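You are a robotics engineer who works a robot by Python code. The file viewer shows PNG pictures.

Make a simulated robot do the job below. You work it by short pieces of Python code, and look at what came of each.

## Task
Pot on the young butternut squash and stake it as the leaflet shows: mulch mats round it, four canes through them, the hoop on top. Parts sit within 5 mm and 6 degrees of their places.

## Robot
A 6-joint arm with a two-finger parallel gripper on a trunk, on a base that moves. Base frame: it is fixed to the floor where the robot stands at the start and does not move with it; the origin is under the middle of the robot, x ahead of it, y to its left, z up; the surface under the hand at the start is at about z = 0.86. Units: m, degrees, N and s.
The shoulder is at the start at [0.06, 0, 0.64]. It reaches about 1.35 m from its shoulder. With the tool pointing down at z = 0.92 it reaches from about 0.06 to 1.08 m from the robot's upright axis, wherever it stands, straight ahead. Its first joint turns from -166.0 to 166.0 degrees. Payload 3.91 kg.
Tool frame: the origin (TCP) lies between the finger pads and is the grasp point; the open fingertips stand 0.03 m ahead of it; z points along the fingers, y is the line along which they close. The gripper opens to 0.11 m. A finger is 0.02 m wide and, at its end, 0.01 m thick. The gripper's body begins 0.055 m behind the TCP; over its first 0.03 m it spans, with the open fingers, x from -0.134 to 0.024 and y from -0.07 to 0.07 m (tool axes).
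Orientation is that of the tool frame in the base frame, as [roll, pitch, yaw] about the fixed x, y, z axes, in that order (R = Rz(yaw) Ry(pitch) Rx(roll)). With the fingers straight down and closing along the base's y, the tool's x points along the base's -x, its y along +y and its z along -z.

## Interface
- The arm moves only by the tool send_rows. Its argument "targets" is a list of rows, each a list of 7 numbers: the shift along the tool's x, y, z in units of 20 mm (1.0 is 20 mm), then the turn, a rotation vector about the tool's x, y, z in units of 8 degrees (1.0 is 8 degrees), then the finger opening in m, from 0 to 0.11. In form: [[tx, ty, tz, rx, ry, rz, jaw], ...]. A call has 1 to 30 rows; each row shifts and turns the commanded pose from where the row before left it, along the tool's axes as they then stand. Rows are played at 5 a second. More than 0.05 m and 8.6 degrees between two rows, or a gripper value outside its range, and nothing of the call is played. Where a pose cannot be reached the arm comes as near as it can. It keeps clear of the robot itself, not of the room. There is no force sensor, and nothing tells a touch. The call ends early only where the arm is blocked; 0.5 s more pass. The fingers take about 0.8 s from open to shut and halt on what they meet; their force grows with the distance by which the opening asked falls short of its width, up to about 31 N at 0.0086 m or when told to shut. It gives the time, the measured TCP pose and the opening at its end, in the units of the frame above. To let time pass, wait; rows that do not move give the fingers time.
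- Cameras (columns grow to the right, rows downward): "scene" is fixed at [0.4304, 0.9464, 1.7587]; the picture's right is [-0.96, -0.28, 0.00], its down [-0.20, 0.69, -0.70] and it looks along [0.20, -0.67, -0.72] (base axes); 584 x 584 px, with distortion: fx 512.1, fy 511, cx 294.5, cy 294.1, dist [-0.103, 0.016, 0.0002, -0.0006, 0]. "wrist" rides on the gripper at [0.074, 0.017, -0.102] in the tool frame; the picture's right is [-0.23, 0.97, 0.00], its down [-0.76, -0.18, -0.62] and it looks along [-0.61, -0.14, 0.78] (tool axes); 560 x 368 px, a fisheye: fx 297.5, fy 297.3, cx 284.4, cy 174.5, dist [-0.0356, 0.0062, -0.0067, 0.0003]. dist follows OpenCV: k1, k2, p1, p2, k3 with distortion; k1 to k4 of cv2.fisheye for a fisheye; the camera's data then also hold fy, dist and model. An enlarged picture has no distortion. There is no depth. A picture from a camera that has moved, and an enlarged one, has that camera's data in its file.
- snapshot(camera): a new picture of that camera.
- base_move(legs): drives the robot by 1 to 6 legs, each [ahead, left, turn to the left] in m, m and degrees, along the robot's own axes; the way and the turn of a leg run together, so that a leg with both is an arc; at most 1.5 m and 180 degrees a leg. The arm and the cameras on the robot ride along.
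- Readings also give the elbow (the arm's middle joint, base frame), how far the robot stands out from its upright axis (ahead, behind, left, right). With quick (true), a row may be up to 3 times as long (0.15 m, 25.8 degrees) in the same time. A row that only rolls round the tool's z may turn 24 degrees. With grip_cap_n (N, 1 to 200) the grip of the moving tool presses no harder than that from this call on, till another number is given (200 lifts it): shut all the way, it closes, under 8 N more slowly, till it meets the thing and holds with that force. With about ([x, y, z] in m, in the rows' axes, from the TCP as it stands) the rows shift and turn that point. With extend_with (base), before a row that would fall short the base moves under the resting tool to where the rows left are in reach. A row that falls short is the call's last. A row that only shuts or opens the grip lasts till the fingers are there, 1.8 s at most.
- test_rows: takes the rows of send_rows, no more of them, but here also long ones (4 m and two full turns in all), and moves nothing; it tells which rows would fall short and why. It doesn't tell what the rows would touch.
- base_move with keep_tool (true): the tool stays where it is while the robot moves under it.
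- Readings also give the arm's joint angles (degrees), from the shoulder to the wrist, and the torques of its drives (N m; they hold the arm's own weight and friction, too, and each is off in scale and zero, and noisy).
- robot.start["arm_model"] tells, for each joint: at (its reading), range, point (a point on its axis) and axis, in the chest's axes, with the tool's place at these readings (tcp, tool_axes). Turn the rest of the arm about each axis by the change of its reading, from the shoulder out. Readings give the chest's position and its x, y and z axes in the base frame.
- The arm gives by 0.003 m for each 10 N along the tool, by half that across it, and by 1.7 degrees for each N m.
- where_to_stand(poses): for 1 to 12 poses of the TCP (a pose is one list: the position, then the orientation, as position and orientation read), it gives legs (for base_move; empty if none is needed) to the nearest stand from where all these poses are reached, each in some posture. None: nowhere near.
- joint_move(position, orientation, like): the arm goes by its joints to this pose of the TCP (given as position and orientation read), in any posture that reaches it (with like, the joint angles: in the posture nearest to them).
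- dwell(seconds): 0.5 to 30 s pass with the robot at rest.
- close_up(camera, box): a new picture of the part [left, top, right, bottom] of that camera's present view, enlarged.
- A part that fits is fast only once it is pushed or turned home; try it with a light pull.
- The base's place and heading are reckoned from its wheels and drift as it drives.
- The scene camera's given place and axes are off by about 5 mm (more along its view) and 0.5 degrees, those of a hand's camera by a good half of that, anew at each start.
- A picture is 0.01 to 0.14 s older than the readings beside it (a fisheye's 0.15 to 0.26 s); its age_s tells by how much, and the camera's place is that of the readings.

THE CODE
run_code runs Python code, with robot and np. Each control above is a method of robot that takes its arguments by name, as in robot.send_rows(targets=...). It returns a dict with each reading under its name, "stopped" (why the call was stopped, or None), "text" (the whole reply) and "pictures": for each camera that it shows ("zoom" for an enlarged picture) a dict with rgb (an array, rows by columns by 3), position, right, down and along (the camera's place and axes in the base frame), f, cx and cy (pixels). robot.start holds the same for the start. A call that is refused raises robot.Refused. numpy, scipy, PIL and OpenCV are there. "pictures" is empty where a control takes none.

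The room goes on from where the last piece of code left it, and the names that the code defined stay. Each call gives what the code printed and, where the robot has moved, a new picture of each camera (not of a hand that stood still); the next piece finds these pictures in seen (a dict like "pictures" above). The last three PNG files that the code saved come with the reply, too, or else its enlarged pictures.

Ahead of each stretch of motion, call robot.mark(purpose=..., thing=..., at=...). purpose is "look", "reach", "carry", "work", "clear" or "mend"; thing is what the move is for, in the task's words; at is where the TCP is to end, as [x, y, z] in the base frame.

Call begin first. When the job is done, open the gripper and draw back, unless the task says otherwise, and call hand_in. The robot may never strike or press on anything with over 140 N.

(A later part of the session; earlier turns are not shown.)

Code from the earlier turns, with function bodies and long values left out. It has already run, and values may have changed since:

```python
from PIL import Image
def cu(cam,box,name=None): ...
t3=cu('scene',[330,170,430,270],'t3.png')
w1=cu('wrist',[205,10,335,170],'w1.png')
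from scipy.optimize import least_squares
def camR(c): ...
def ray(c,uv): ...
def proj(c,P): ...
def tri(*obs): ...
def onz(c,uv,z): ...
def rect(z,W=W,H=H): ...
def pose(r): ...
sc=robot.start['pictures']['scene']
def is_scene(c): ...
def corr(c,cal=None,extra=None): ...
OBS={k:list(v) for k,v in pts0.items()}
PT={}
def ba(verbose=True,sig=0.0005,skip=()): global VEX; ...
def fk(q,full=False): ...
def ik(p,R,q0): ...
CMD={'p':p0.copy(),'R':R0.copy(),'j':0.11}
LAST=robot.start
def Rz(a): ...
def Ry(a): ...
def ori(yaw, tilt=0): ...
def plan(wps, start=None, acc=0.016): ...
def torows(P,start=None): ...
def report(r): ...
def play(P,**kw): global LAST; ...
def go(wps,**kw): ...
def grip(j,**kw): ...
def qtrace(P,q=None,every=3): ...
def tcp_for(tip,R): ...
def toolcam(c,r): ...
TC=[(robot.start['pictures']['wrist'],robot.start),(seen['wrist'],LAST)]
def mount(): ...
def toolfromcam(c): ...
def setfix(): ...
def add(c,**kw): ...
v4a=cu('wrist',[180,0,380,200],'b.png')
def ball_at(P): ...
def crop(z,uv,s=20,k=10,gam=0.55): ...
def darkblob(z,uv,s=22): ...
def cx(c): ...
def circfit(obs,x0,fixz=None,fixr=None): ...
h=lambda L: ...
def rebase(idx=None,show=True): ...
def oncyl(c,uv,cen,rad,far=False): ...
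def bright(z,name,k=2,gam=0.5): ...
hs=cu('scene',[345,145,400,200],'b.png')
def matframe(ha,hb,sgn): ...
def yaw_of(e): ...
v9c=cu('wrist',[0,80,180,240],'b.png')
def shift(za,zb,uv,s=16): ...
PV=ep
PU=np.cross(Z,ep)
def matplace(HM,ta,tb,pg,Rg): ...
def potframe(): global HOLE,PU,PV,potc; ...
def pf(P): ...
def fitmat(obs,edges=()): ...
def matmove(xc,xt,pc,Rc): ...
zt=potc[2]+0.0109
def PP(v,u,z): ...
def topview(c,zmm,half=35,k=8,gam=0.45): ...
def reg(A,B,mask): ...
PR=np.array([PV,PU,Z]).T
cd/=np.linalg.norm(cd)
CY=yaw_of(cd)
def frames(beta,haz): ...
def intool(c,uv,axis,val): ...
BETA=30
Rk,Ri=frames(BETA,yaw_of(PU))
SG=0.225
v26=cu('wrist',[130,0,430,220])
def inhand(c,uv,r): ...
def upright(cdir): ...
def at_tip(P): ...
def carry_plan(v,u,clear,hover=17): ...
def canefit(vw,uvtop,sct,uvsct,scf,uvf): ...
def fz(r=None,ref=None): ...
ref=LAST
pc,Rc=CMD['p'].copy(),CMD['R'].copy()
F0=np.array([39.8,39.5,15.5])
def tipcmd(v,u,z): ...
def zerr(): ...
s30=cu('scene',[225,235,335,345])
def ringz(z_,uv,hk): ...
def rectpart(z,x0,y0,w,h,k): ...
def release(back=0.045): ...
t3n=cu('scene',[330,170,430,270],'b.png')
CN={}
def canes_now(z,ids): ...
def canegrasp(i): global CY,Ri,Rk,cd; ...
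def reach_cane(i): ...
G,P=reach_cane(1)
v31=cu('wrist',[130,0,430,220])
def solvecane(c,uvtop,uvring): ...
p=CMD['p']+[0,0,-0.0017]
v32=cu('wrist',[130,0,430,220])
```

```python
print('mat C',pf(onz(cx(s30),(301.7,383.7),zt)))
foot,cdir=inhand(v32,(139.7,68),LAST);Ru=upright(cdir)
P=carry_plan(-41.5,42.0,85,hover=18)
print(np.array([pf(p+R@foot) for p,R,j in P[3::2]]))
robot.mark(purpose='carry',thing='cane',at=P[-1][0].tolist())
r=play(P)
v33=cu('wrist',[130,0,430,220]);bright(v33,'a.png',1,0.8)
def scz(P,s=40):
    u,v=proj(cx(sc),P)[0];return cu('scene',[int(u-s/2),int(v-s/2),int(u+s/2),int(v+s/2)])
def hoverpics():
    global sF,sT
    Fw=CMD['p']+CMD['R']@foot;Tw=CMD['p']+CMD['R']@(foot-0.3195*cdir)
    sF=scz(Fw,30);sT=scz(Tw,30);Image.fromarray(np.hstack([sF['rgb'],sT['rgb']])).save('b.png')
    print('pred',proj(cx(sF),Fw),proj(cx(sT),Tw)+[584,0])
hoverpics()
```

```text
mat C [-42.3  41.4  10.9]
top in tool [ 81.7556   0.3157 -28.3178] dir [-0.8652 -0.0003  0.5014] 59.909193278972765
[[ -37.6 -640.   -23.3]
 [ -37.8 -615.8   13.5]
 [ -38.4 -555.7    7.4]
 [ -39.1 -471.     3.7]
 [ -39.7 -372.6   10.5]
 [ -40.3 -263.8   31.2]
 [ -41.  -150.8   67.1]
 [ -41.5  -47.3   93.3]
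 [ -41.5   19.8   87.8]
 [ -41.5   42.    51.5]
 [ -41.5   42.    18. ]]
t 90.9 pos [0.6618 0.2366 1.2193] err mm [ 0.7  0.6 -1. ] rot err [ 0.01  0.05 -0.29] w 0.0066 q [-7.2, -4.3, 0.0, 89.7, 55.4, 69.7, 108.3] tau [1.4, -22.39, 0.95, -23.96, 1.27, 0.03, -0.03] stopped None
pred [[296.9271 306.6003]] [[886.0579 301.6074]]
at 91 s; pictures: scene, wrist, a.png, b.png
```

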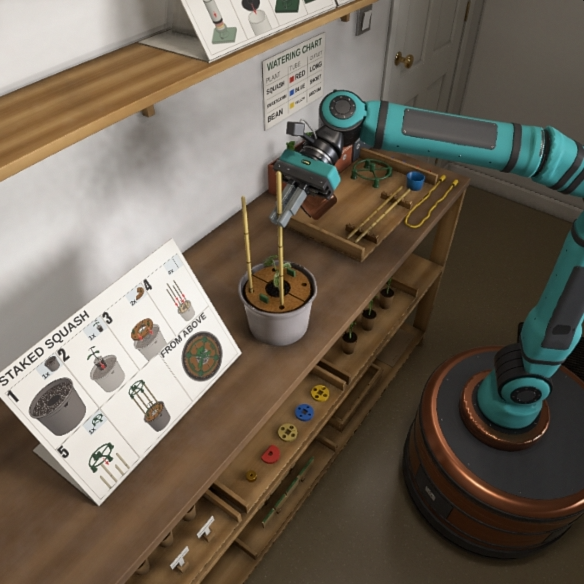

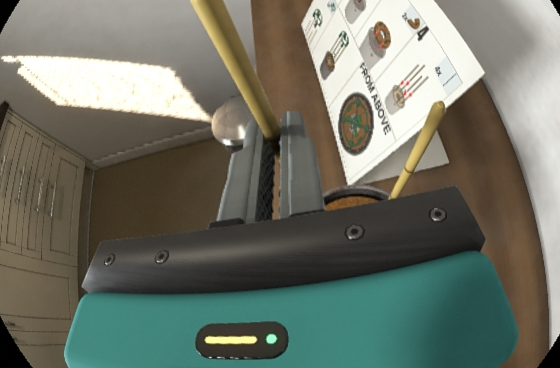

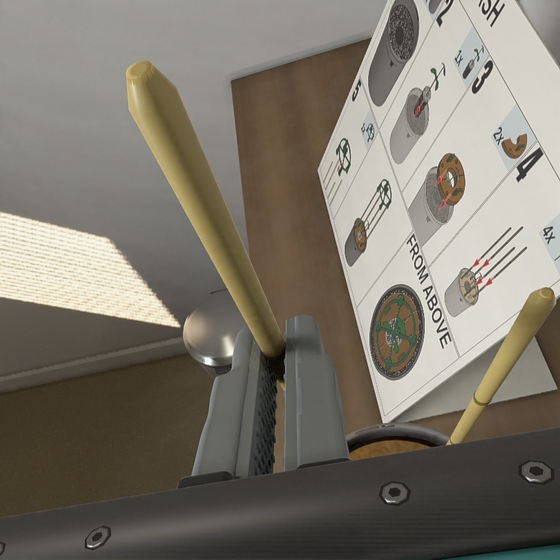

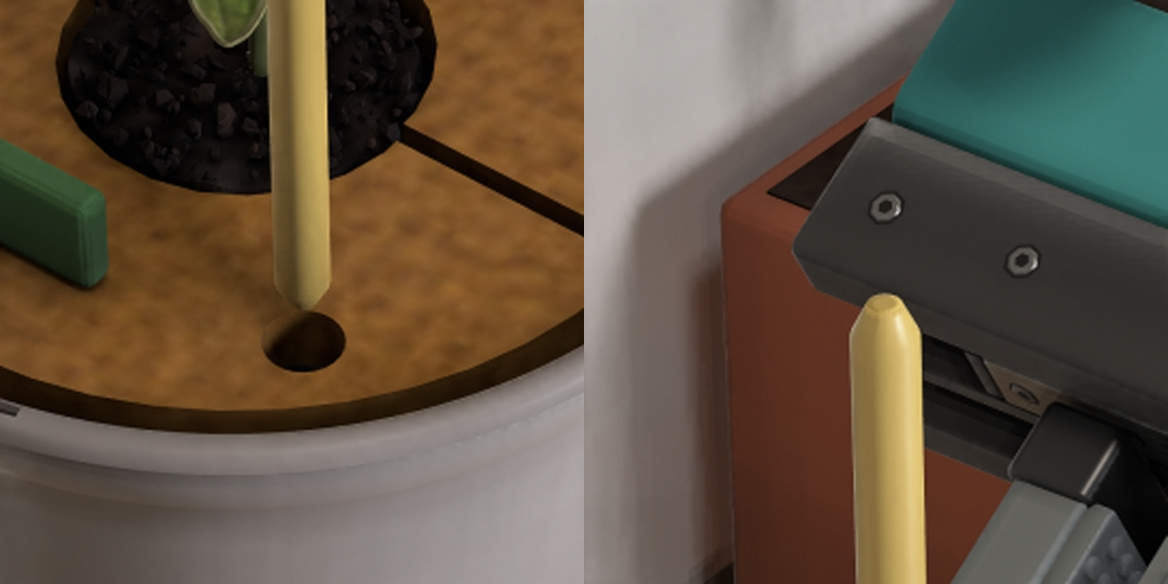

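```python
TC.append((v33,LAST))
top,F=canefit(v33,(138.5,70),sT,(883-584,301.5),sF,(302.5,300.5))
print('hole',pf(onz(cx(sF),(303.5,341),zt)))
```

```text
top [-40.1  41.  336.5] [0.1263 0.1263]
kin foot [-41.1  42.8  17. ] kin top [-40.8  42.8 336.5]
kin2 foot [-41.2  42.   16.5] kin2 top [-40.5  42.5 336. ]
foot [-40.8  39.9  17. ]
hole [-42.1  41.5  10.9]
at 91 s; pictures: none, as the robot has not moved
```

```python
def insert(F0_,entry,hole):
    global ref,pc,Rc,F0
    ref=LAST;pc,Rc=CMD['p'].copy(),CMD['R'].copy();F0=np.array(F0_,float)
    robot.mark(purpose='work',thing='cane',at=tipcmd(*hole,-65.5).tolist())
    go([(tipcmd(*entry,12),Rc,0,0.005,0),(tipcmd(*hole,-1),Rc,0,0.005,0),(tipcmd(*hole,-9),Rc,0,0.006)])
    f=fz(ref=ref);print('entry force',f)
    if f[2]>5: return False
    go([(tipcmd(*hole,-58),Rc,0,0.016,0),(tipcmd(*hole,-71),Rc,0,0.005)]);f=fz(ref=ref);print('home force',f,'foot z',F0[2]+(pose(LAST)[0][2]-pose(ref)[0][2])*1000)
    return True
ok=insert((-41,40.3,16.8),(-41.2,41.2),(-40.7,41.1))
sG=scz(PP(-40.6,41,15),30);Image.fromarray(sG['rgb']).save('a.png')
```

```text
t 92.4 pos [0.6615 0.2361 1.1948] err mm [-0.1 -0.6  0.3] rot err [ 0.01  0.05 -0.29] w 0.0066 q [-7.3, -4.5, 0.0, 92.5, 56.3, 68.3, 106.0] tau [1.99, -21.97, 0.69, -23.79, 1.25, 0.04, -0.04] stopped None
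entry force [-0.4  0.6  0.1]
t 94.2 pos [0.6626 0.2348 1.1366] err mm [ 1.  -1.9  4.1] rot err [ 0.42  0.01 -0.12] w 0.0066 q [-7.1, -4.9, 0.0, 99.1, 59.1, 65.0, 100.0] tau [2.79, -12.19, 1.06, -15.54, -1.25, 0.3, -0.2] stopped None
home force [-1.7  1.3 14.5] foot z -65.89999999999999
at 94 s; pictures: scene, wrist, a.png
```

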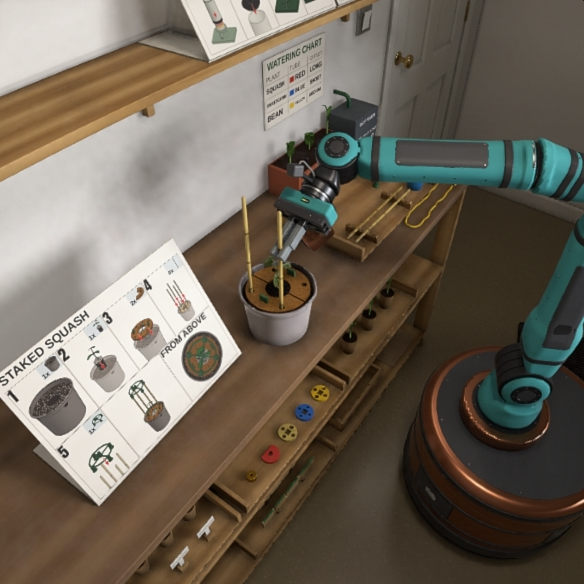

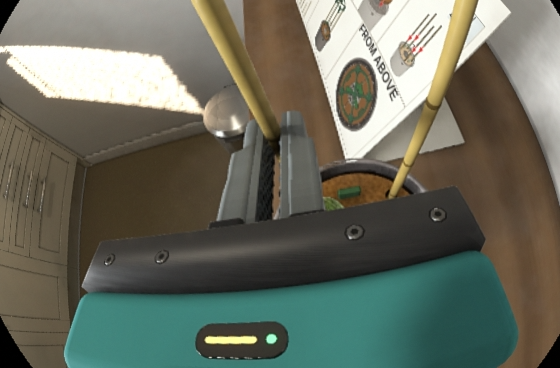

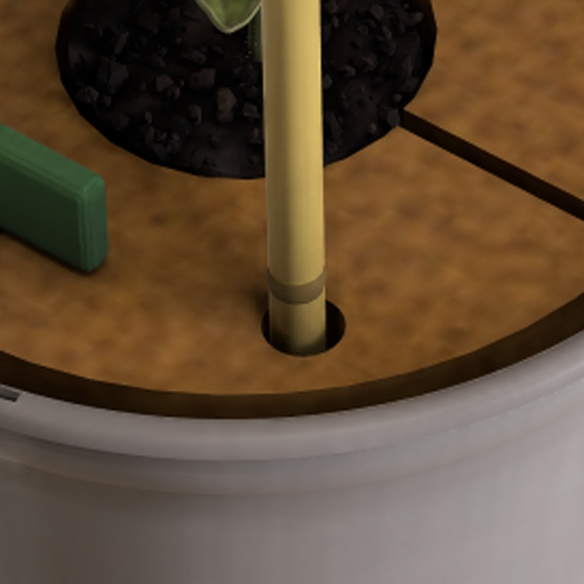

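```python
print(ringz(sG,(297,294),'C'))
def release(back=0.045,ease=0.0045):
    p,R=CMD['p']+[0,0,ease],CMD['R'].copy();b=p-back*PU+[0,0,0.012]
    robot.mark(purpose='clear',thing='cane',at=b.tolist())
    return play([(p,R,0.0),(p,R,0.014),(p,R,0.026)]+plan([(b,R,0.026,0.03)],start=dict(p=p,R=R,j=0.026)))
r=release()
t3n=cu('scene',[330,170,430,270],'b.png')
canes_now(t3n,(2,3))
```

```text
[-43.2  44.2  20.5]
t 96.7 pos [0.6467 0.1929 1.1497] err mm [-0.1 -1.3  0.7] rot err [ 0.04  0.14 -0.22] w 0.0257 q [-2.7, -6.7, 0.0, 99.3, 58.8, 69.6, 99.2] tau [2.0, -19.15, 0.88, -24.24, 1.28, 0.28, -0.04] stopped None
2 t [-1.1251 -0.3508] [0.6265 0.0538 0.    ]
2 b [-1.8047 -0.7086] [0.9421 0.051  0.    ]
3 t [-1.1405 -0.8595] [ 0.8641 -0.3729  0.    ]
3 b [-1.6924 -1.0197] [ 1.0347 -0.1751  0.    ]
at 97 s; pictures: scene, wrist, b.png
```

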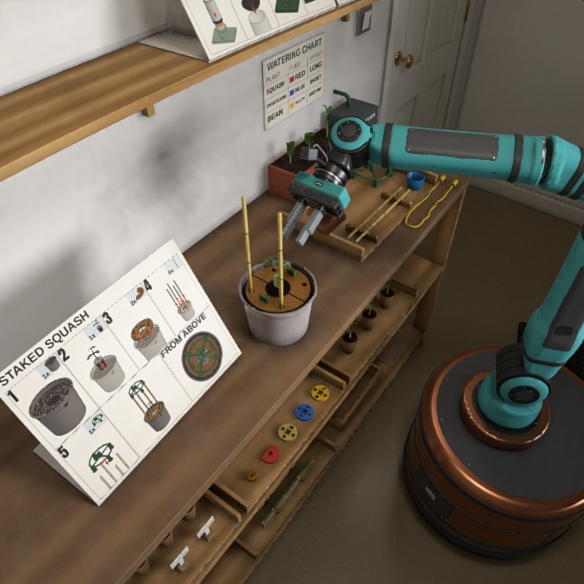

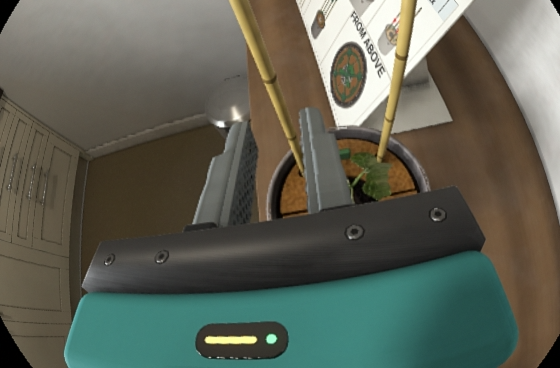

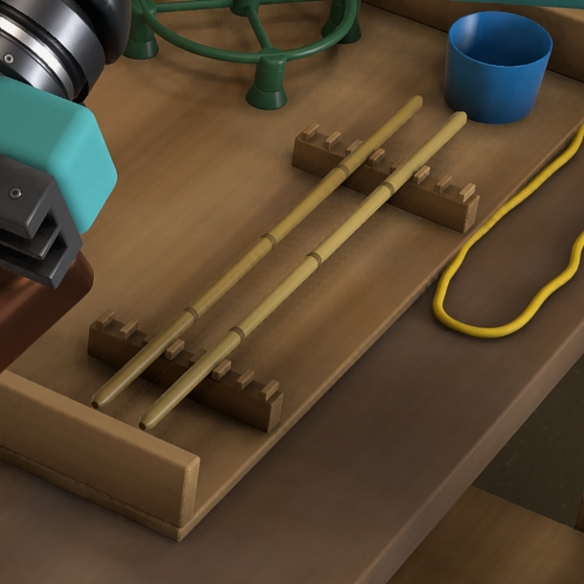

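```python
TC.append((seen['wrist'],LAST))
G,P=reach_cane(3)
robot.mark(purpose='reach',thing='cane',at=G.tolist())
r=play(P)
v34=cu('wrist',[130,0,430,220]);bright(v34,'a.png',2,0.8)
```

```text
t 101.1 pos [ 0.5726 -0.1993  0.9053] err mm [ 1.3 -2.  -0.1] rot err [ 0.31 -0.02 -0.17] w 0.0174 q [10.7, -2.0, 0.0, 112.5, -30.2, 76.8, 108.3] tau [1.93, -23.56, 0.76, -23.07, -0.45, 0.5, -0.07] stopped None
at 101 s; pictures: scene, wrist, a.png
```

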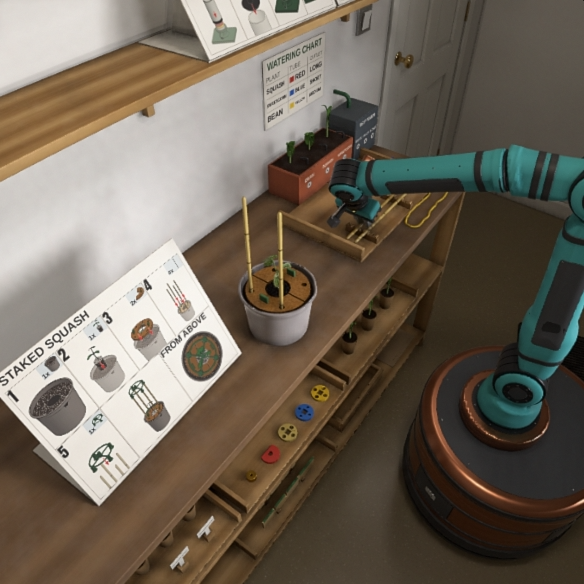

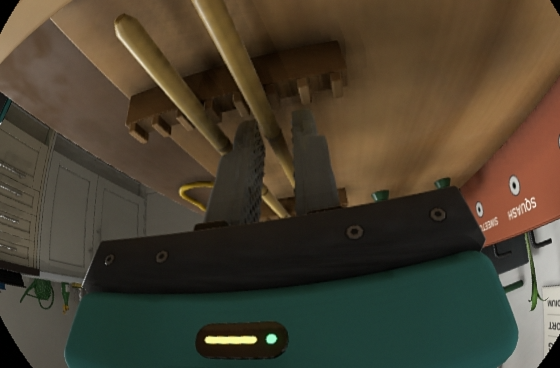

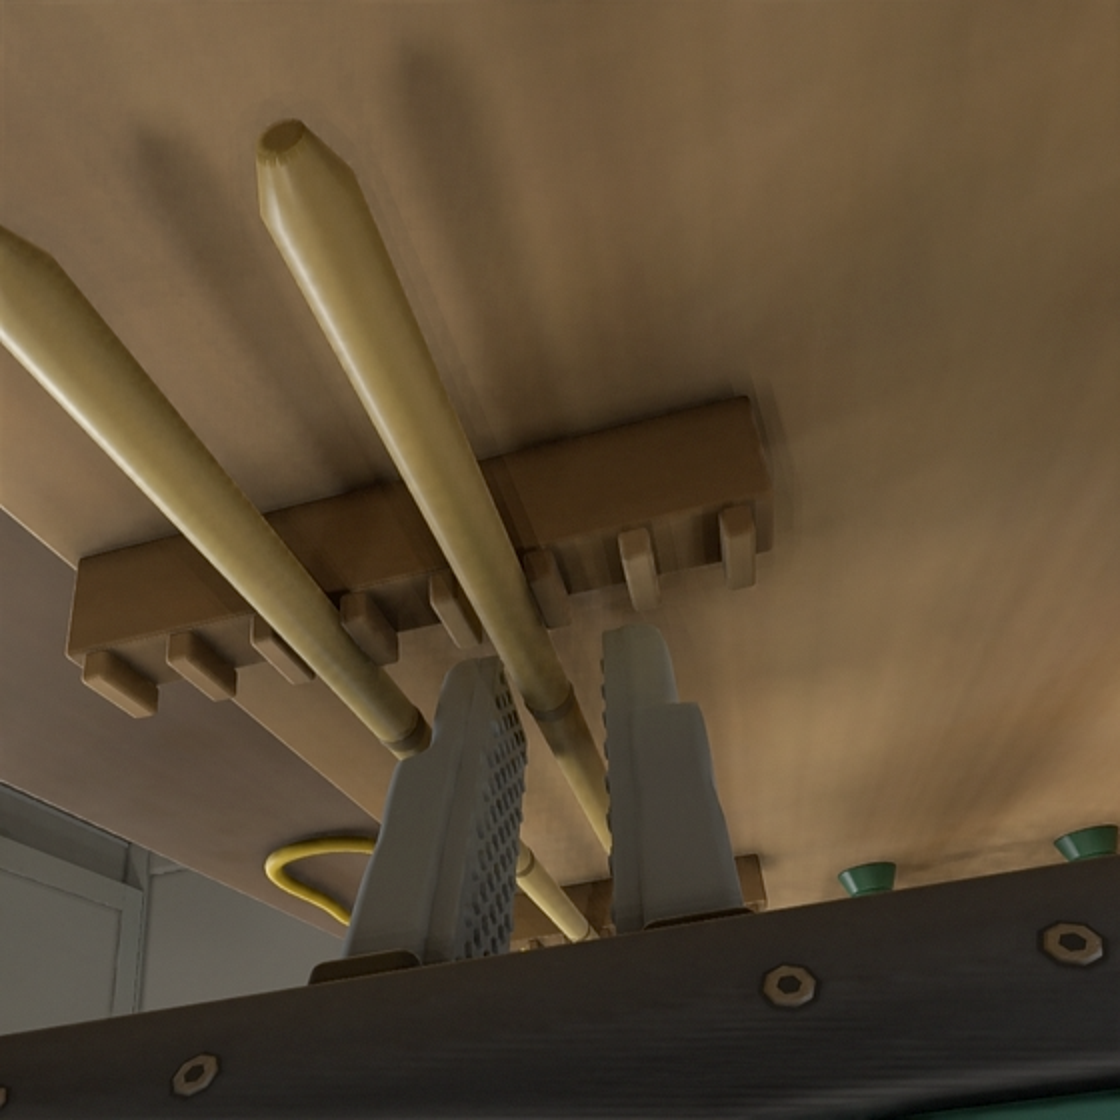

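```python
r=grip(0.0)
v35=cu('wrist',[130,0,430,220])
def topuv(v): return np.array([139.7,68])+shift(v32,v,(140,72),13)
uvt=topuv(v35);print(uvt)
foot,cdir=inhand(v35,uvt,LAST);Ru=upright(cdir)
P=carry_plan(41.2,-40.3,52,hover=18)
print(np.array([pf(p+R@foot) for p,R,j in P[3::2]]));qtrace(P,every=6)
assert 0.005<LAST['width']<0.008 and min(pf(p+R@foot)[2] for p,R,j in P if -130<pf(p+R@foot)[1]<-55)>30
robot.mark(purpose='carry',thing='cane',at=P[-1][0].tolist())
r=play(P)
v36=cu('wrist',[130,0,430,220]);bright(v36,'a.png',1,0.8)
hoverpics()
```

```text
t 101.7 pos [ 0.5725 -0.1997  0.9051] err mm [ 1.2 -2.4 -0.3] rot err [-0.22 -0.01 -0.17] w 0.0063 q [10.6, -2.1, 0.0, 112.6, -30.6, 76.6, 108.6] tau [1.92, -23.37, 0.92, -22.75, -0.51, 0.52, 0.02] stopped None
[142.9036  69.1737]
top in tool [ 81.4783   0.9089 -29.0998] dir [-0.865   0.002   0.5019] 59.87741559226289
[[  14.1 -640.4  -19.3]
 [  15.7 -615.    14.4]
 [  19.9 -556.7    1.5]
 [  24.7 -476.2   -7.4]
 [  29.5 -381.8   -5.1]
 [  34.3 -277.2   11.8]
 [  38.9 -171.4   43.8]
 [  41.2  -88.2   61. ]
 [  41.2  -43.3   47. ]
 [  41.2  -40.3   18. ]]
0 [ 0.571 -0.197  0.915] [ 10.  -2.   0. 112. -30.  77. 108.]
6 [ 0.59  -0.152  1.039] [  9.  -3.   0.  98. -18.  89. 101.]
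12 [ 0.649 -0.023  1.178] [ 12.  -1.   0.  83.  29.  94. 101.]
18 [0.706 0.113 1.258] [  5.   1.   0.  80.  58.  83. 105.]
21 [0.712 0.132 1.22 ] [  3.   1.   0.  85.  58.  79. 102.]
t 106.6 pos [0.7132 0.1305 1.22  ] err mm [ 0.9 -1.3 -0.2] rot err [-0.17  0.06 -0.08] w 0.0063 q [3.5, 0.5, 0.0, 84.4, 57.7, 79.1, 102.4] tau [1.41, -26.79, 0.69, -23.64, 1.36, 0.08, -0.02] stopped None
pred [[303.7654 303.2116]] [[885.5906 304.273 ]]
at 107 s; pictures: scene, wrist, a.png, b.png
```

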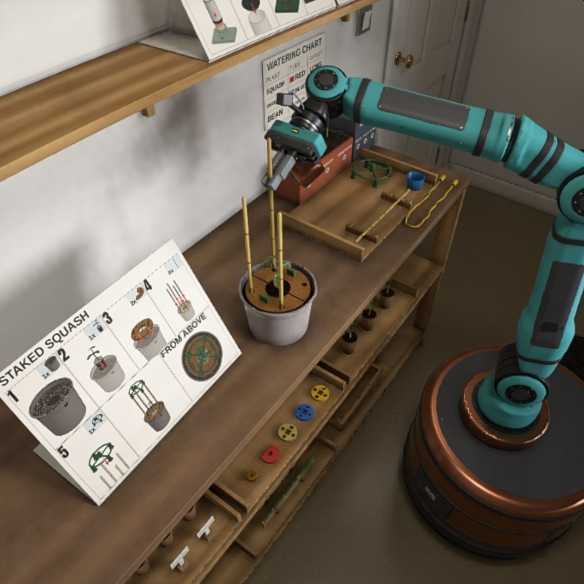

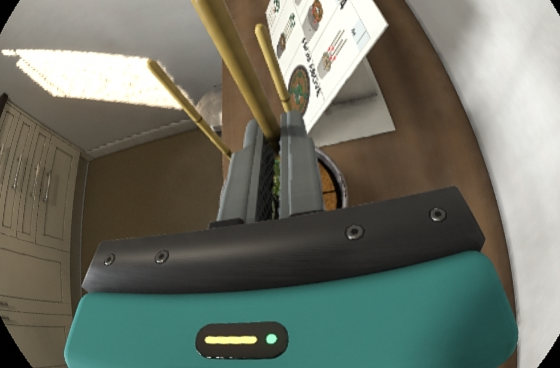

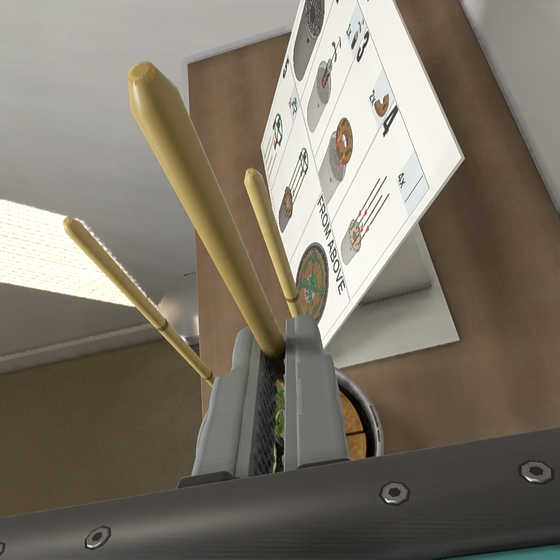

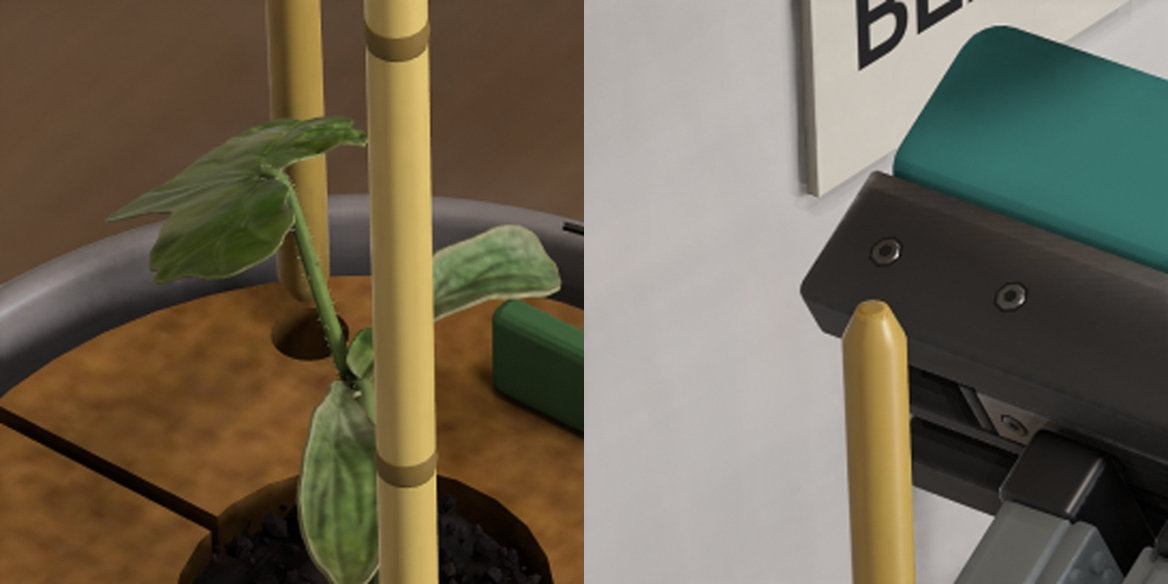

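```python
TC.append((v36,LAST))
Image.fromarray((255*(sF['rgb'][240:380,240:380]/255.)**0.6).astype(np.uint8)).resize((840,840),Image.BICUBIC).save('a.png')
top,F=canefit(v36,(141.3,70.5),sT,(872.5-584,307),sF,(304,295))
print('hole',pf(onz(cx(sF),(310,334),zt)))
```

```text
top [ 43.3 -39.8 336.8] [0.3351 0.3351]
kin foot [ 42.5 -42.   17.8] kin top [ 42.5 -41.  337.3]
kin2 foot [ 42.7 -42.2  18. ] kin2 top [ 43.2 -40.5 337.5]
foot [ 42.8 -42.4  17.3]
hole [ 41.1 -41.4  10.9]
at 107 s; pictures: a.png
```

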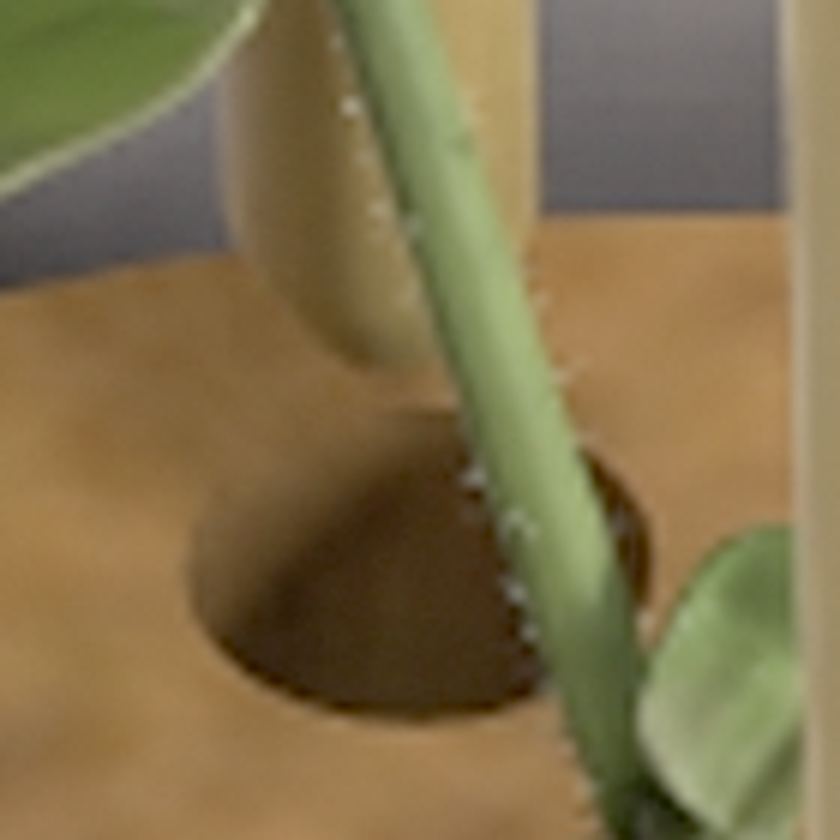

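```python
ok=insert((42.8,-42.5,17.5),(40.7,-41.0),(40.5,-40.8))
sG=scz(PP(40.6,-41,55),40);Image.fromarray(sG['rgb']).save('a.png')
```

```text
t 108.2 pos [0.712  0.134  1.1939] err mm [ 1.3 -0.2  0.2] rot err [-0.17  0.06 -0.08] w 0.0063 q [3.3, -0.1, 0.0, 87.8, 58.2, 77.4, 100.1] tau [1.82, -25.65, 0.81, -23.77, 1.32, 0.21, 0.03] stopped None
entry force [-0.3  0.4  0.3]
t 109.9 pos [0.71   0.1321 1.1383] err mm [-0.7 -2.1  6.6] rot err [ 0.19 -0.12  0.03] w 0.0063 q [3.4, -0.5, 0.0, 94.3, 59.9, 74.3, 94.4] tau [1.75, -16.17, 0.93, -14.68, -1.17, 0.45, -0.12] stopped None
home force [-0.2  0.2 15.2] foot z -64.19999999999989
at 110 s; pictures: scene, wrist, a.png
```

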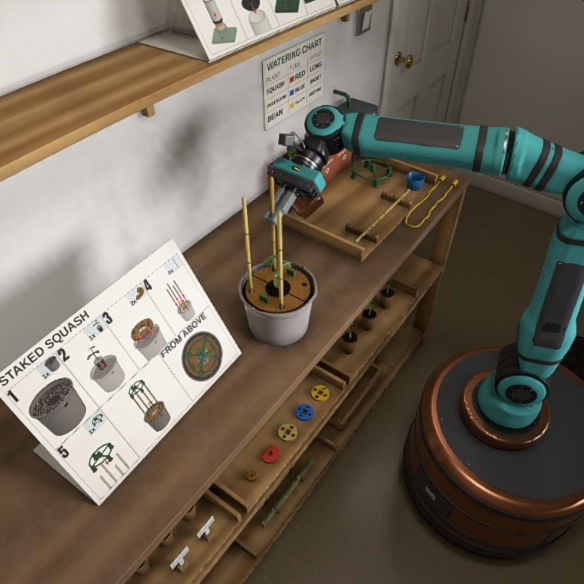

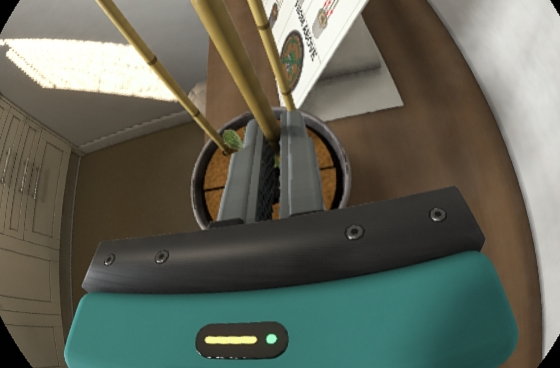

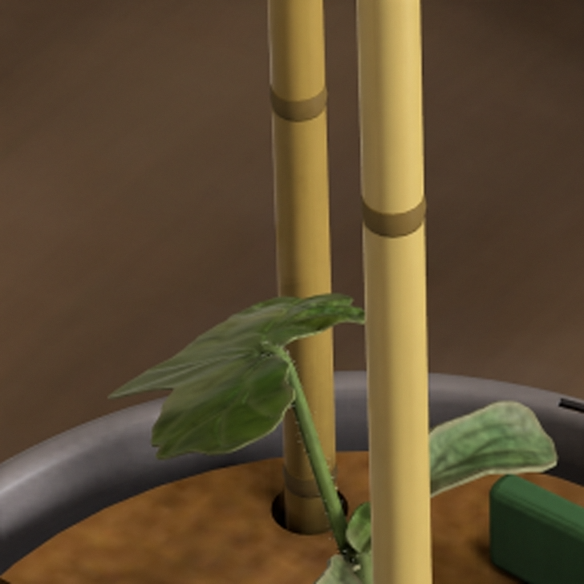

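```python
print(ringz(sG,(299,112),'A'),ringz(sG,(394,227),'C'),ringz(sG,(307,488),'A'))
r=release(ease=0.0055)
t3n=cu('scene',[330,170,430,270],'b.png')
canes_now(t3n,(2,))
G,P=reach_cane(2)
robot.mark(purpose='reach',thing='cane',at=G.tolist())
r=play(P)
v37=cu('wrist',[130,0,430,220]);bright(v37,'a.png',2,0.8)
```

```text
[ 37.8 -37.8  94. ] [-42.9  44.4 169. ] [ 38.3 -37.4  19.6]
t 112.1 pos [0.6969 0.0915 1.1486] err mm [ 1.  -0.2 -0.6] rot err [0.04 0.04 0.01] w 0.0256 q [7.5, -1.5, 0.0, 94.1, 59.8, 78.5, 93.5] tau [1.36, -24.47, 0.42, -24.08, 1.3, 0.33, -0.02] stopped None
2 t [-1.2603 -0.4064] [0.7075 0.0489 0.    ]
2 b [-2.4109 -0.7127] [1.1709 0.214  0.    ]
t 117.3 pos [ 0.5472 -0.1888  0.9052] err mm [ 0.  -0.2 -0.2] rot err [ 0.32 -0.3  -0.08] w 0.0175 q [10.1, -4.6, 0.0, 115.2, -30.2, 76.6, 108.7] tau [1.49, -21.06, 0.84, -22.42, -0.42, 0.57, 0.03] stopped None
at 117 s; pictures: scene, wrist, b.png, a.png
```

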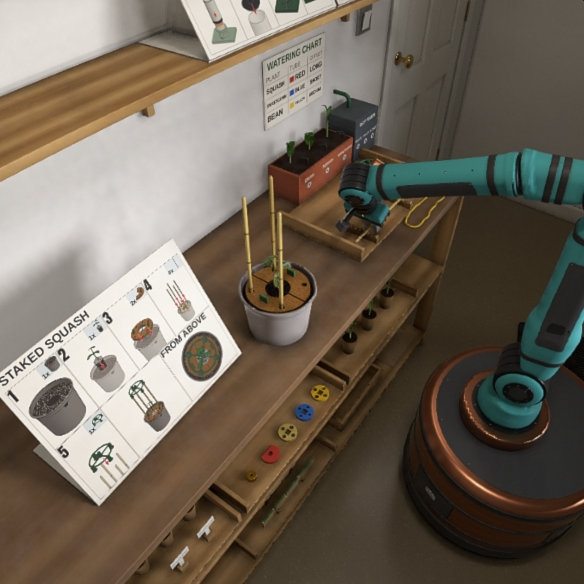

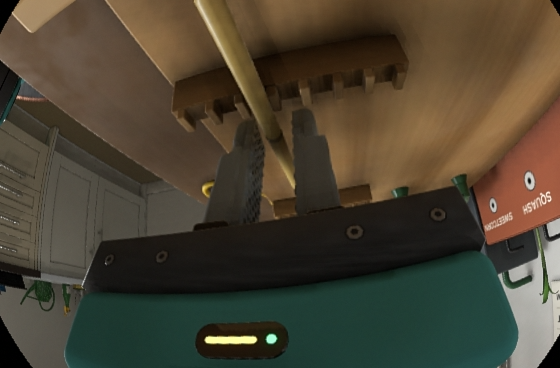

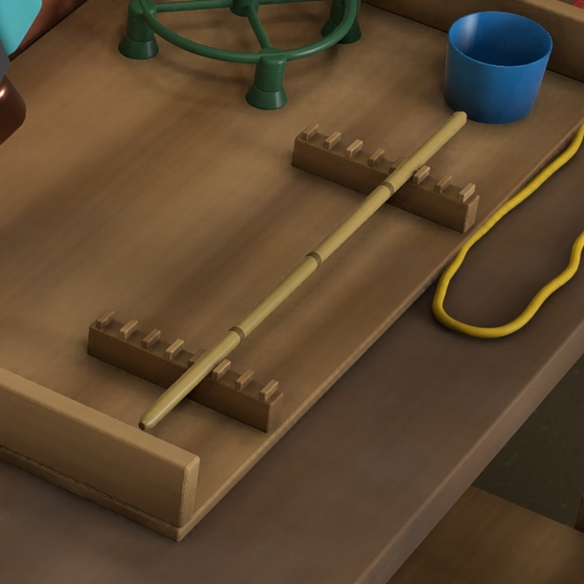

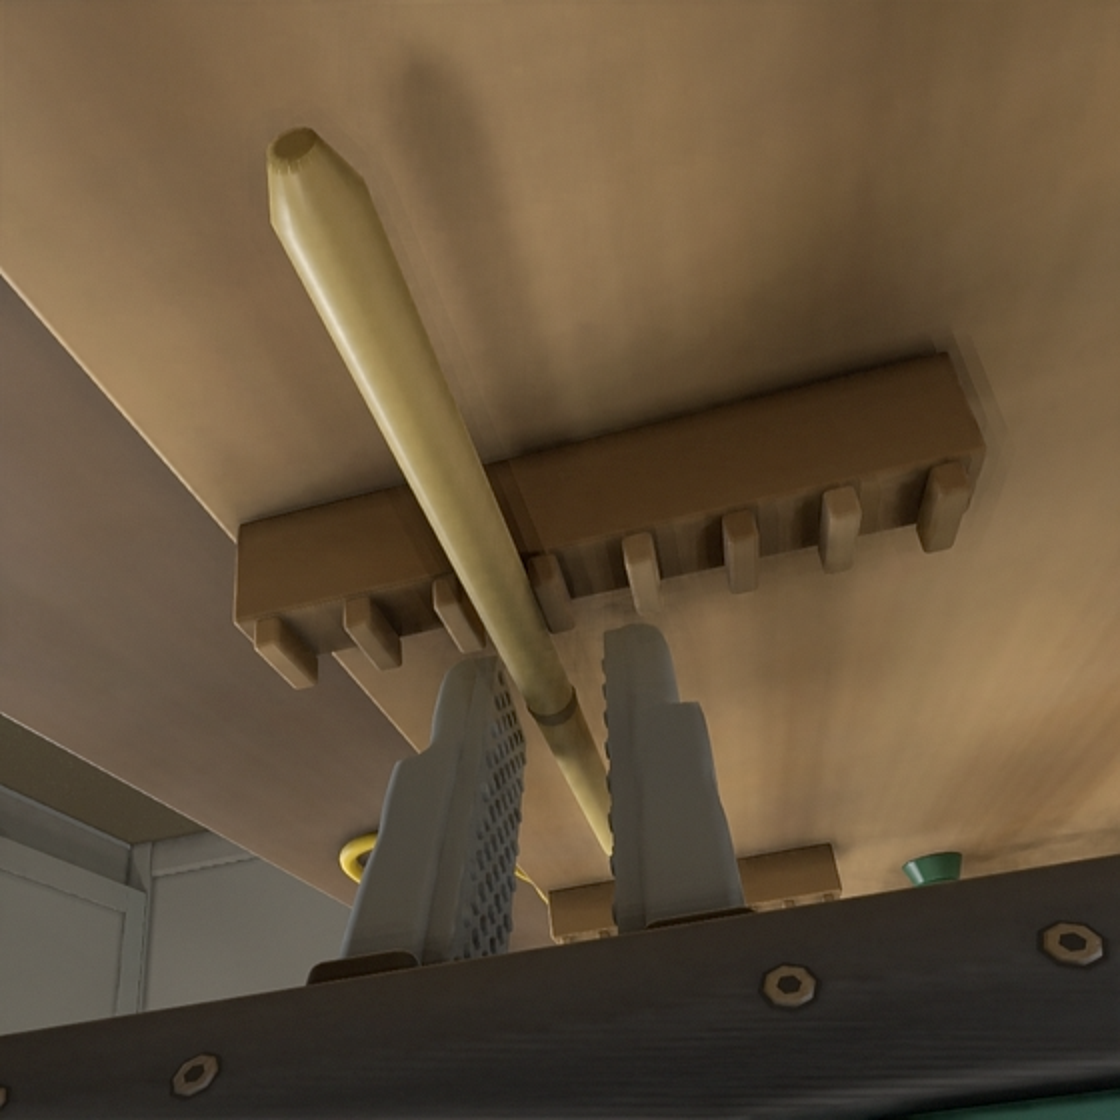

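```python
r=grip(0.0)
v38=cu('wrist',[130,0,430,220])
uvt=topuv(v38);print(uvt)
foot,cdir=inhand(v38,uvt,LAST);Ru=upright(cdir)
P=carry_plan(-41.2,-40.0,52,hover=18)
assert 0.005<LAST['width']<0.008 and min(pf(p+R@foot)[2] for p,R,j in P if -130<pf(p+R@foot)[1]<-55)>30
robot.mark(purpose='carry',thing='cane',at=P[-1][0].tolist())
r=play(P)
v39=cu('wrist',[130,0,430,220]);bright(v39,'a.png',1,0.8)
hoverpics()
```

```text
t 117.9 pos [ 0.5477 -0.1877  0.907 ] err mm [0.5 0.9 1.6] rot err [ 0.09  0.24 -0.03] w 0.0067 q [10.0, -4.4, 0.0, 115.1, -30.4, 77.0, 108.7] tau [1.74, -20.81, 0.78, -22.9, -0.5, 0.65, -0.07] stopped None
Traceback (most recent call last):
  File "code82", line 3, in <module>
    uvt=topuv(v38);print(uvt)
  File "code78", line 3, in topuv
    def topuv(v): return np.array([139.7,68])+shift(v32,v,(140,72),13)
                                              ~~~~~^^^^^^^^^^^^^^^^^^^
  File "code28", line 12, in shift
    dx=(m[y,x-1]-m[y,x+1])/(2*(m[y,x-1]-2*m[y,x]+m[y,x+1]));dy=(m[y-1,x]-m[y+1,x])/(2*(m[y-1,x]-2*m[y,x]+m[y+1,x]))
                                                                         ~^^^^^^^
IndexError: index 25 is out of bounds for axis 0 with size 25
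at 118 s; pictures: scene, wrist, 234_zoom.png
```

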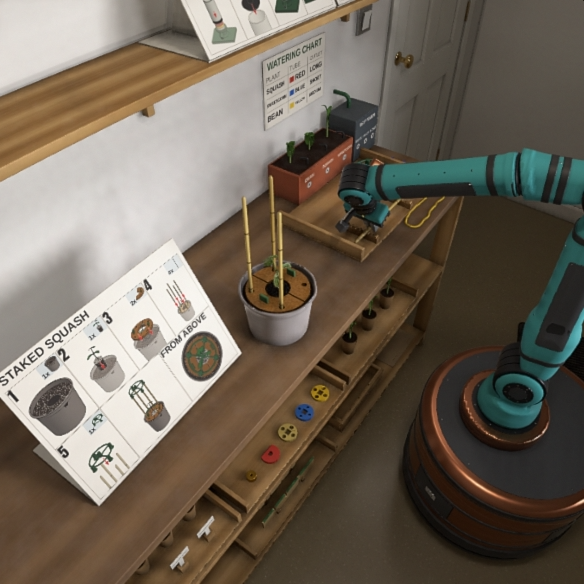

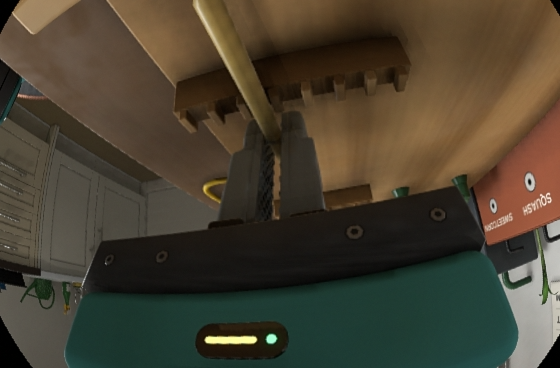

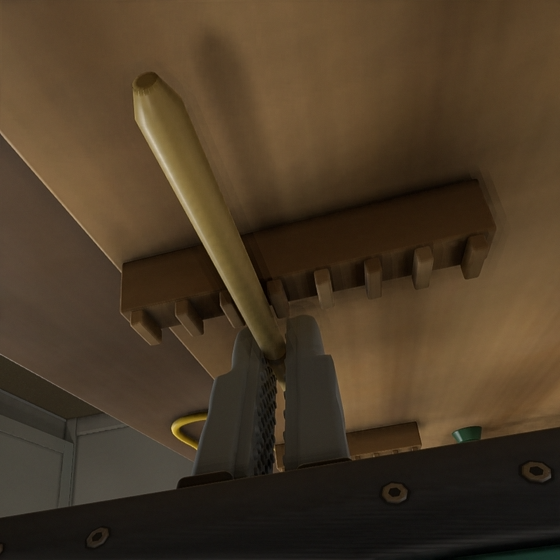

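```python
foot,cdir=inhand(v38,(145.5,80.3),LAST);Ru=upright(cdir)
P=carry_plan(-41.2,-40.0,52,hover=18)
assert 0.005<LAST['width']<0.008 and min(pf(p+R@foot)[2] for p,R,j in P if -130<pf(p+R@foot)[1]<-55)>30
robot.mark(purpose='carry',thing='cane',at=P[-1][0].tolist())
r=play(P)
v39=cu('wrist',[130,0,430,220]);bright(v39,'a.png',1,0.8)
hoverpics()
```

```text
top in tool [ 80.2497   0.6372 -28.8252] dir [-0.866   0.0001  0.5001] 59.994082850272406
t 122.9 pos [0.6361 0.1589 1.2223] err mm [ 1.3 -0.8  0.9] rot err [-0.08 -0.24 -0.11] w 0.0067 q [1.0, -7.1, 0.0, 92.4, 57.6, 76.5, 103.4] tau [1.81, -18.64, 1.18, -23.93, 1.3, 0.17, -0.07] stopped None
pred [[304.5368 304.3566]] [[888.51  297.079]]
at 123 s; pictures: scene, wrist, a.png, b.png
```

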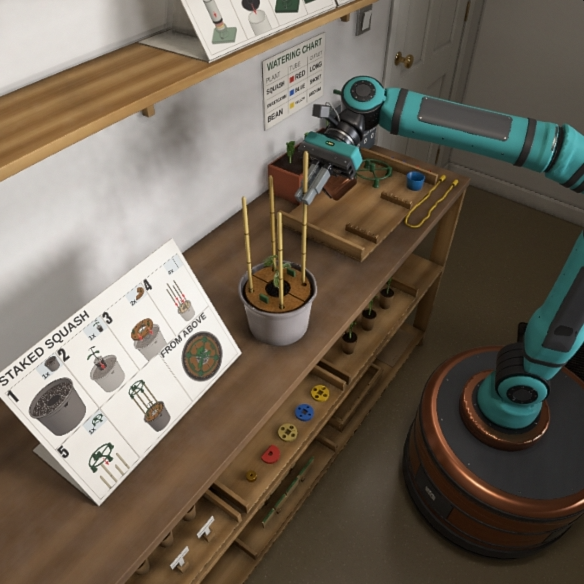

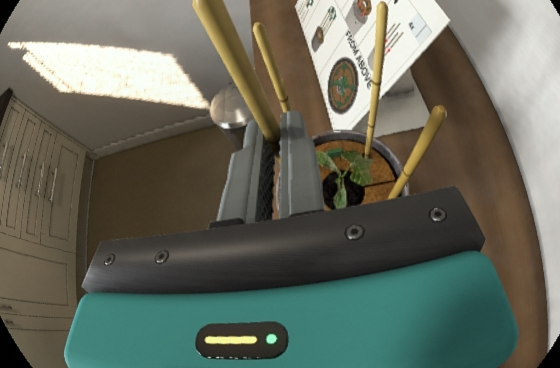

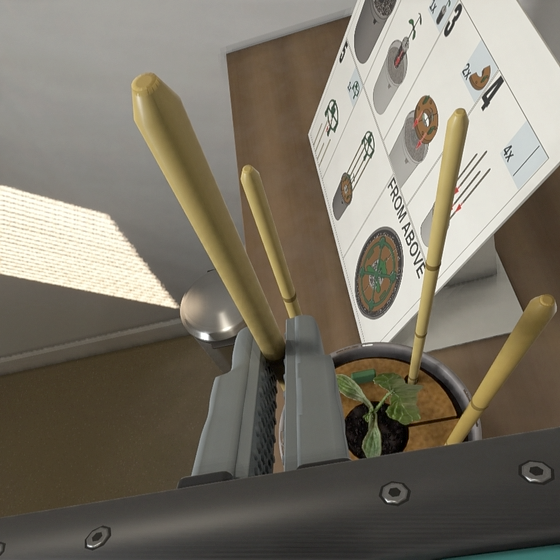

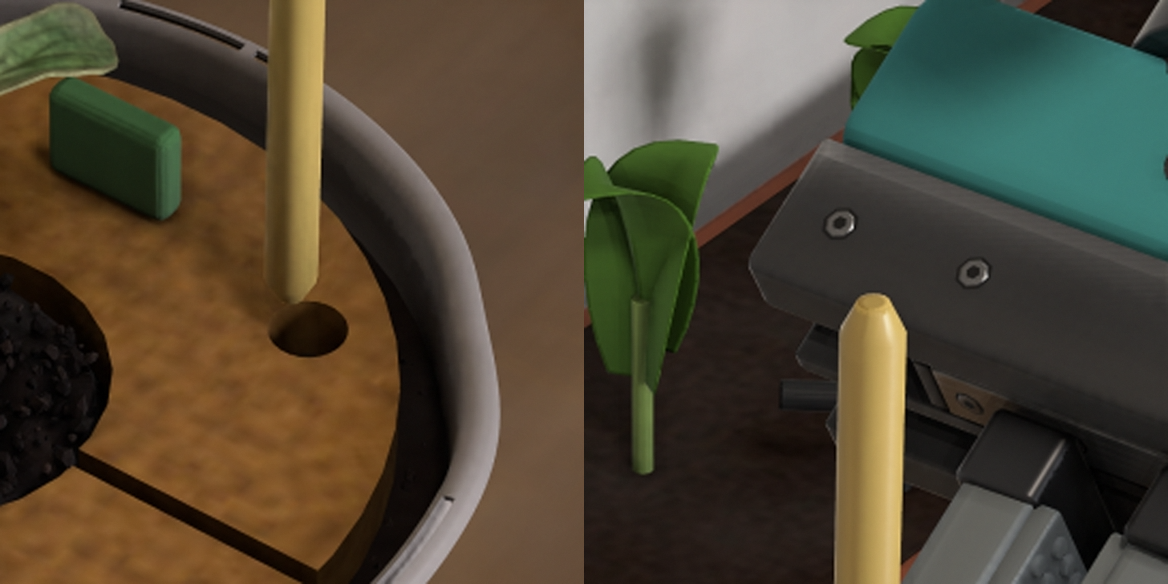

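```python
TC.append((v39,LAST))
top,F=canefit(v39,(144,82),sT,(872.5-584,301),sF,(291,294.5))
print('hole',pf(onz(cx(sF),(308,328.5),zt)))
```

```text
top [-40.2 -39.4 336.6] [0.7357 0.7357]
kin foot [-38.6 -40.3  18.9] kin top [-40.  -40.4 338.4]
kin2 foot [-39.6 -41.6  17.9] kin2 top [-40.7 -41.3 337.4]
foot [-37.9 -41.3  17.1]
hole [-40.4 -42.2  10.9]
at 123 s; pictures: none, as the robot has not moved
```

```python
ok=insert((-38.2,-40.9,17.6),(-40.5,-41.4),(-40.6,-41.0))
sG=scz(PP(-40.6,-41,55),40);Image.fromarray(sG['rgb']).save('a.png')
hs2=cu('scene',[345,145,400,200],'b.png')
```

```text
t 124.5 pos [0.632  0.1595 1.1962] err mm [-0.5 -0.9  1.4] rot err [ 0.03 -0.22 -0.23] w 0.0067 q [0.9, -7.7, 0.0, 95.6, 58.2, 75.0, 101.2] tau [1.65, -17.33, 0.8, -23.66, 1.34, 0.1, 0.0] stopped None
entry force [-0.8 -1.1  0.5]
t 126.4 pos [0.6332 0.158  1.1397] err mm [ 0.7 -2.4  6.9] rot err [ 0.29 -0.41 -0.2 ] w 0.0067 q [1.0, -8.1, 0.0, 102.1, 60.2, 71.8, 95.3] tau [1.16, -8.22, 0.84, -14.27, -1.59, 0.41, -0.06] stopped None
home force [-0.4 -1.4 17.2] foot z -65.0
at 126 s; pictures: scene, wrist, a.png, b.png
```

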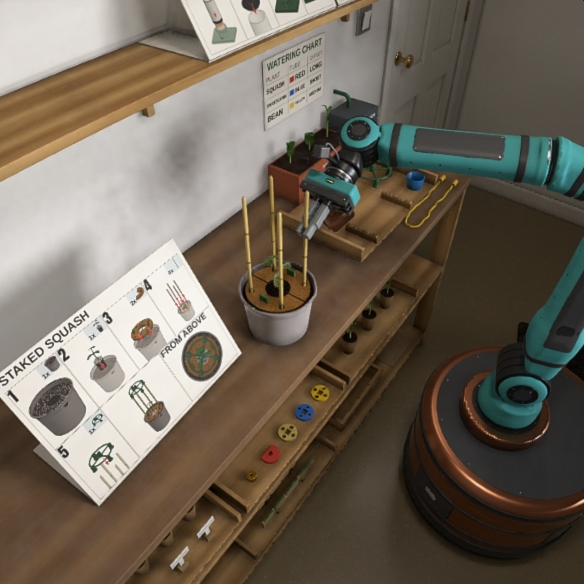

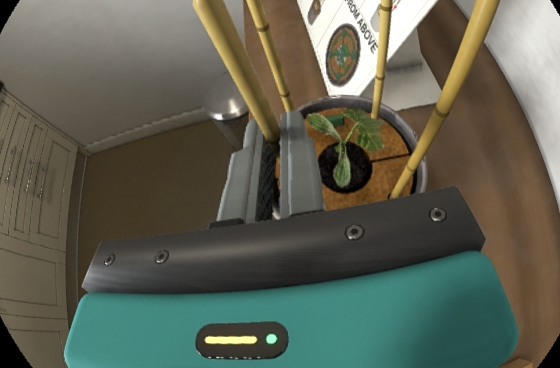

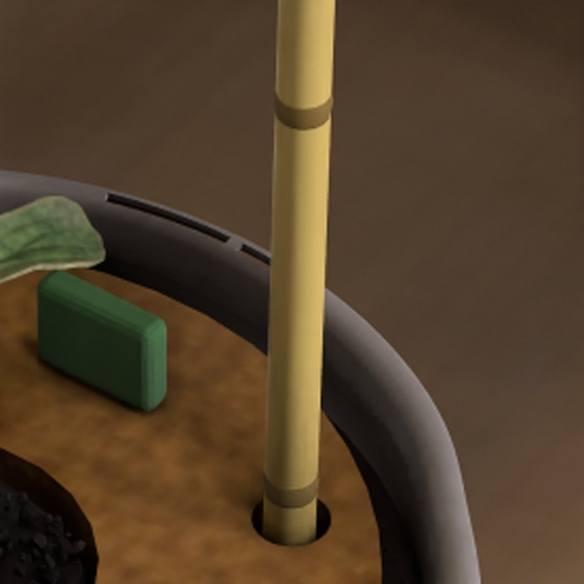

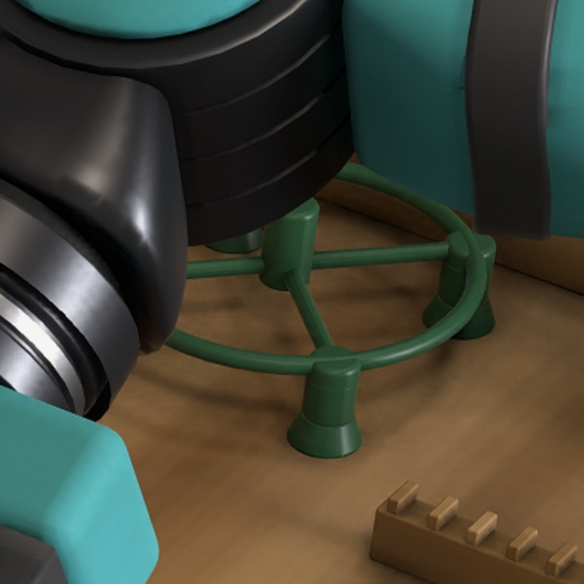

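```python
print(ringz(sG,(291,499),'B'),ringz(sG,(303,119),'B'))
hub,e=tri((cx(hs),(293,203)),(corr(v4a),(511,398.5)),(cx(v9c),(351,378)),(cx(w1),(291,458)));print('hub top',hub,e,hub@PV,hub@PU)
SK=[]
for uv,uw in [((335,358),(362,382)),((103,267),(353,503)),((240,155),(218,495)),((473,241),(226,374))]:
    P,e=tri((cx(hs),uv),(cx(w1),uw));SK.append(P);print(P,e)
zs_=np.mean([p[2] for p in SK])
SK=np.array([onz(cx(hs),uv,zs_) for uv in [(335,358),(103,267),(240,155),(473,241)]]);print(SK,SK.mean(0),[np.linalg.norm(SK[i]-SK[i-1]) for i in range(4)],[yaw_of(SK[i]-SK[i-1]) for i in range(4)])
SB=np.array([onz(cx(hs),uv,0.868) for uv in [(326,438),(96,349),(230,235),(459,322)]]);print(SB,SB.mean(0),[yaw_of(SB[i]-SB[i-1]) for i in range(4)])
print('knob width',np.linalg.norm(onz(cx(hs),(268,205),hub[2])-onz(cx(hs),(319,205),hub[2])),'funnel',np.linalg.norm(onz(cx(hs),(289,438),0.868)-onz(cx(hs),(363,438),0.868)))
d=shift(hs,hs2,(326,430),30);dh=onz(cx(hs),np.array((326,430))+d,0.87)-onz(cx(hs),(326,430),0.87);print(dh)
for tl in (15,25):
    Rh=ori(yaw_of(PV),tl)
    for zz_ in (280,330): print(tl,zz_,np.round(ik(tcp_for(PP(0,0,zz_),Rh),Rh,[-20,0,0,70,-15,95,40])))
o,d=ray(cx(sc),(352,139));print([ (P@PU,P[2]) for P in [o+d*(0.822-o@PV)/(d@PV)]]); 
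for uv in [(356,124),(378,107)]:
    o,d=ray(cx(sc),uv);P=o+d*(0.822-o@PV)/(d@PV);print('timer top',P@PU,P[2])
```

```text
[-43.3 -37.4  20.2] [-43.6 -37.7  95. ]
hub top [ 0.5976 -0.4818  0.9129] [1.1467 0.8854 1.2592 1.5454] 0.7228771129784773 -0.2582303332333729
[ 0.5726 -0.4348  0.8908] [2.5626 2.5626]
[ 0.6485 -0.4565  0.8952] [2.5461 2.5461]
[ 0.6223 -0.5349  0.8953] [0.9705 0.9705]
[ 0.5453 -0.5057  0.8961] [0.1981 0.1981]
[[ 0.5744 -0.4314  0.8943]
 [ 0.6511 -0.4608  0.8943]
 [ 0.6234 -0.5376  0.8943]
 [ 0.5453 -0.5086  0.8943]] [ 0.5985 -0.4846  0.8943] [np.float64(0.08249773818440297), np.float64(0.08209981095439627), np.float64(0.08164065295896089), np.float64(0.08324837786553162)] [np.float64(69.33377763598492), np.float64(-20.986930082506863), np.float64(-109.85991721378947), np.float64(159.612950979037)]
[[ 0.5736 -0.4291  0.868 ]
 [ 0.6501 -0.457   0.868 ]
 [ 0.623  -0.534   0.868 ]
 [ 0.5454 -0.5048  0.868 ]] [ 0.598  -0.4812  0.868 ] [np.float64(69.58581343186847), np.float64(-19.97973432809552), np.float64(-109.35445340961259), np.float64(159.3725041247916)]
knob width 0.015485733542054908 funnel 0.022347519656109385
[ 0.0001 -0.      0.    ]
15 280 [-21.   8.   0.  59. -10. 101.  37.]
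15 330 [-21.  12.   0.  49. -10. 108.  36.]
25 280 [-23.   4.   0.  66. -17.  91.  39.]
25 330 [-23.   7.   0.  56. -17.  97.  37.]
[(np.float64(-0.2882421036455432), np.float64(0.9554615985003375))]
timer top -0.3060944010548967 1.0006835163960435
timer top -0.44971969574900333 1.0053486898315778
at 126 s; pictures: none, as the robot has not moved
```

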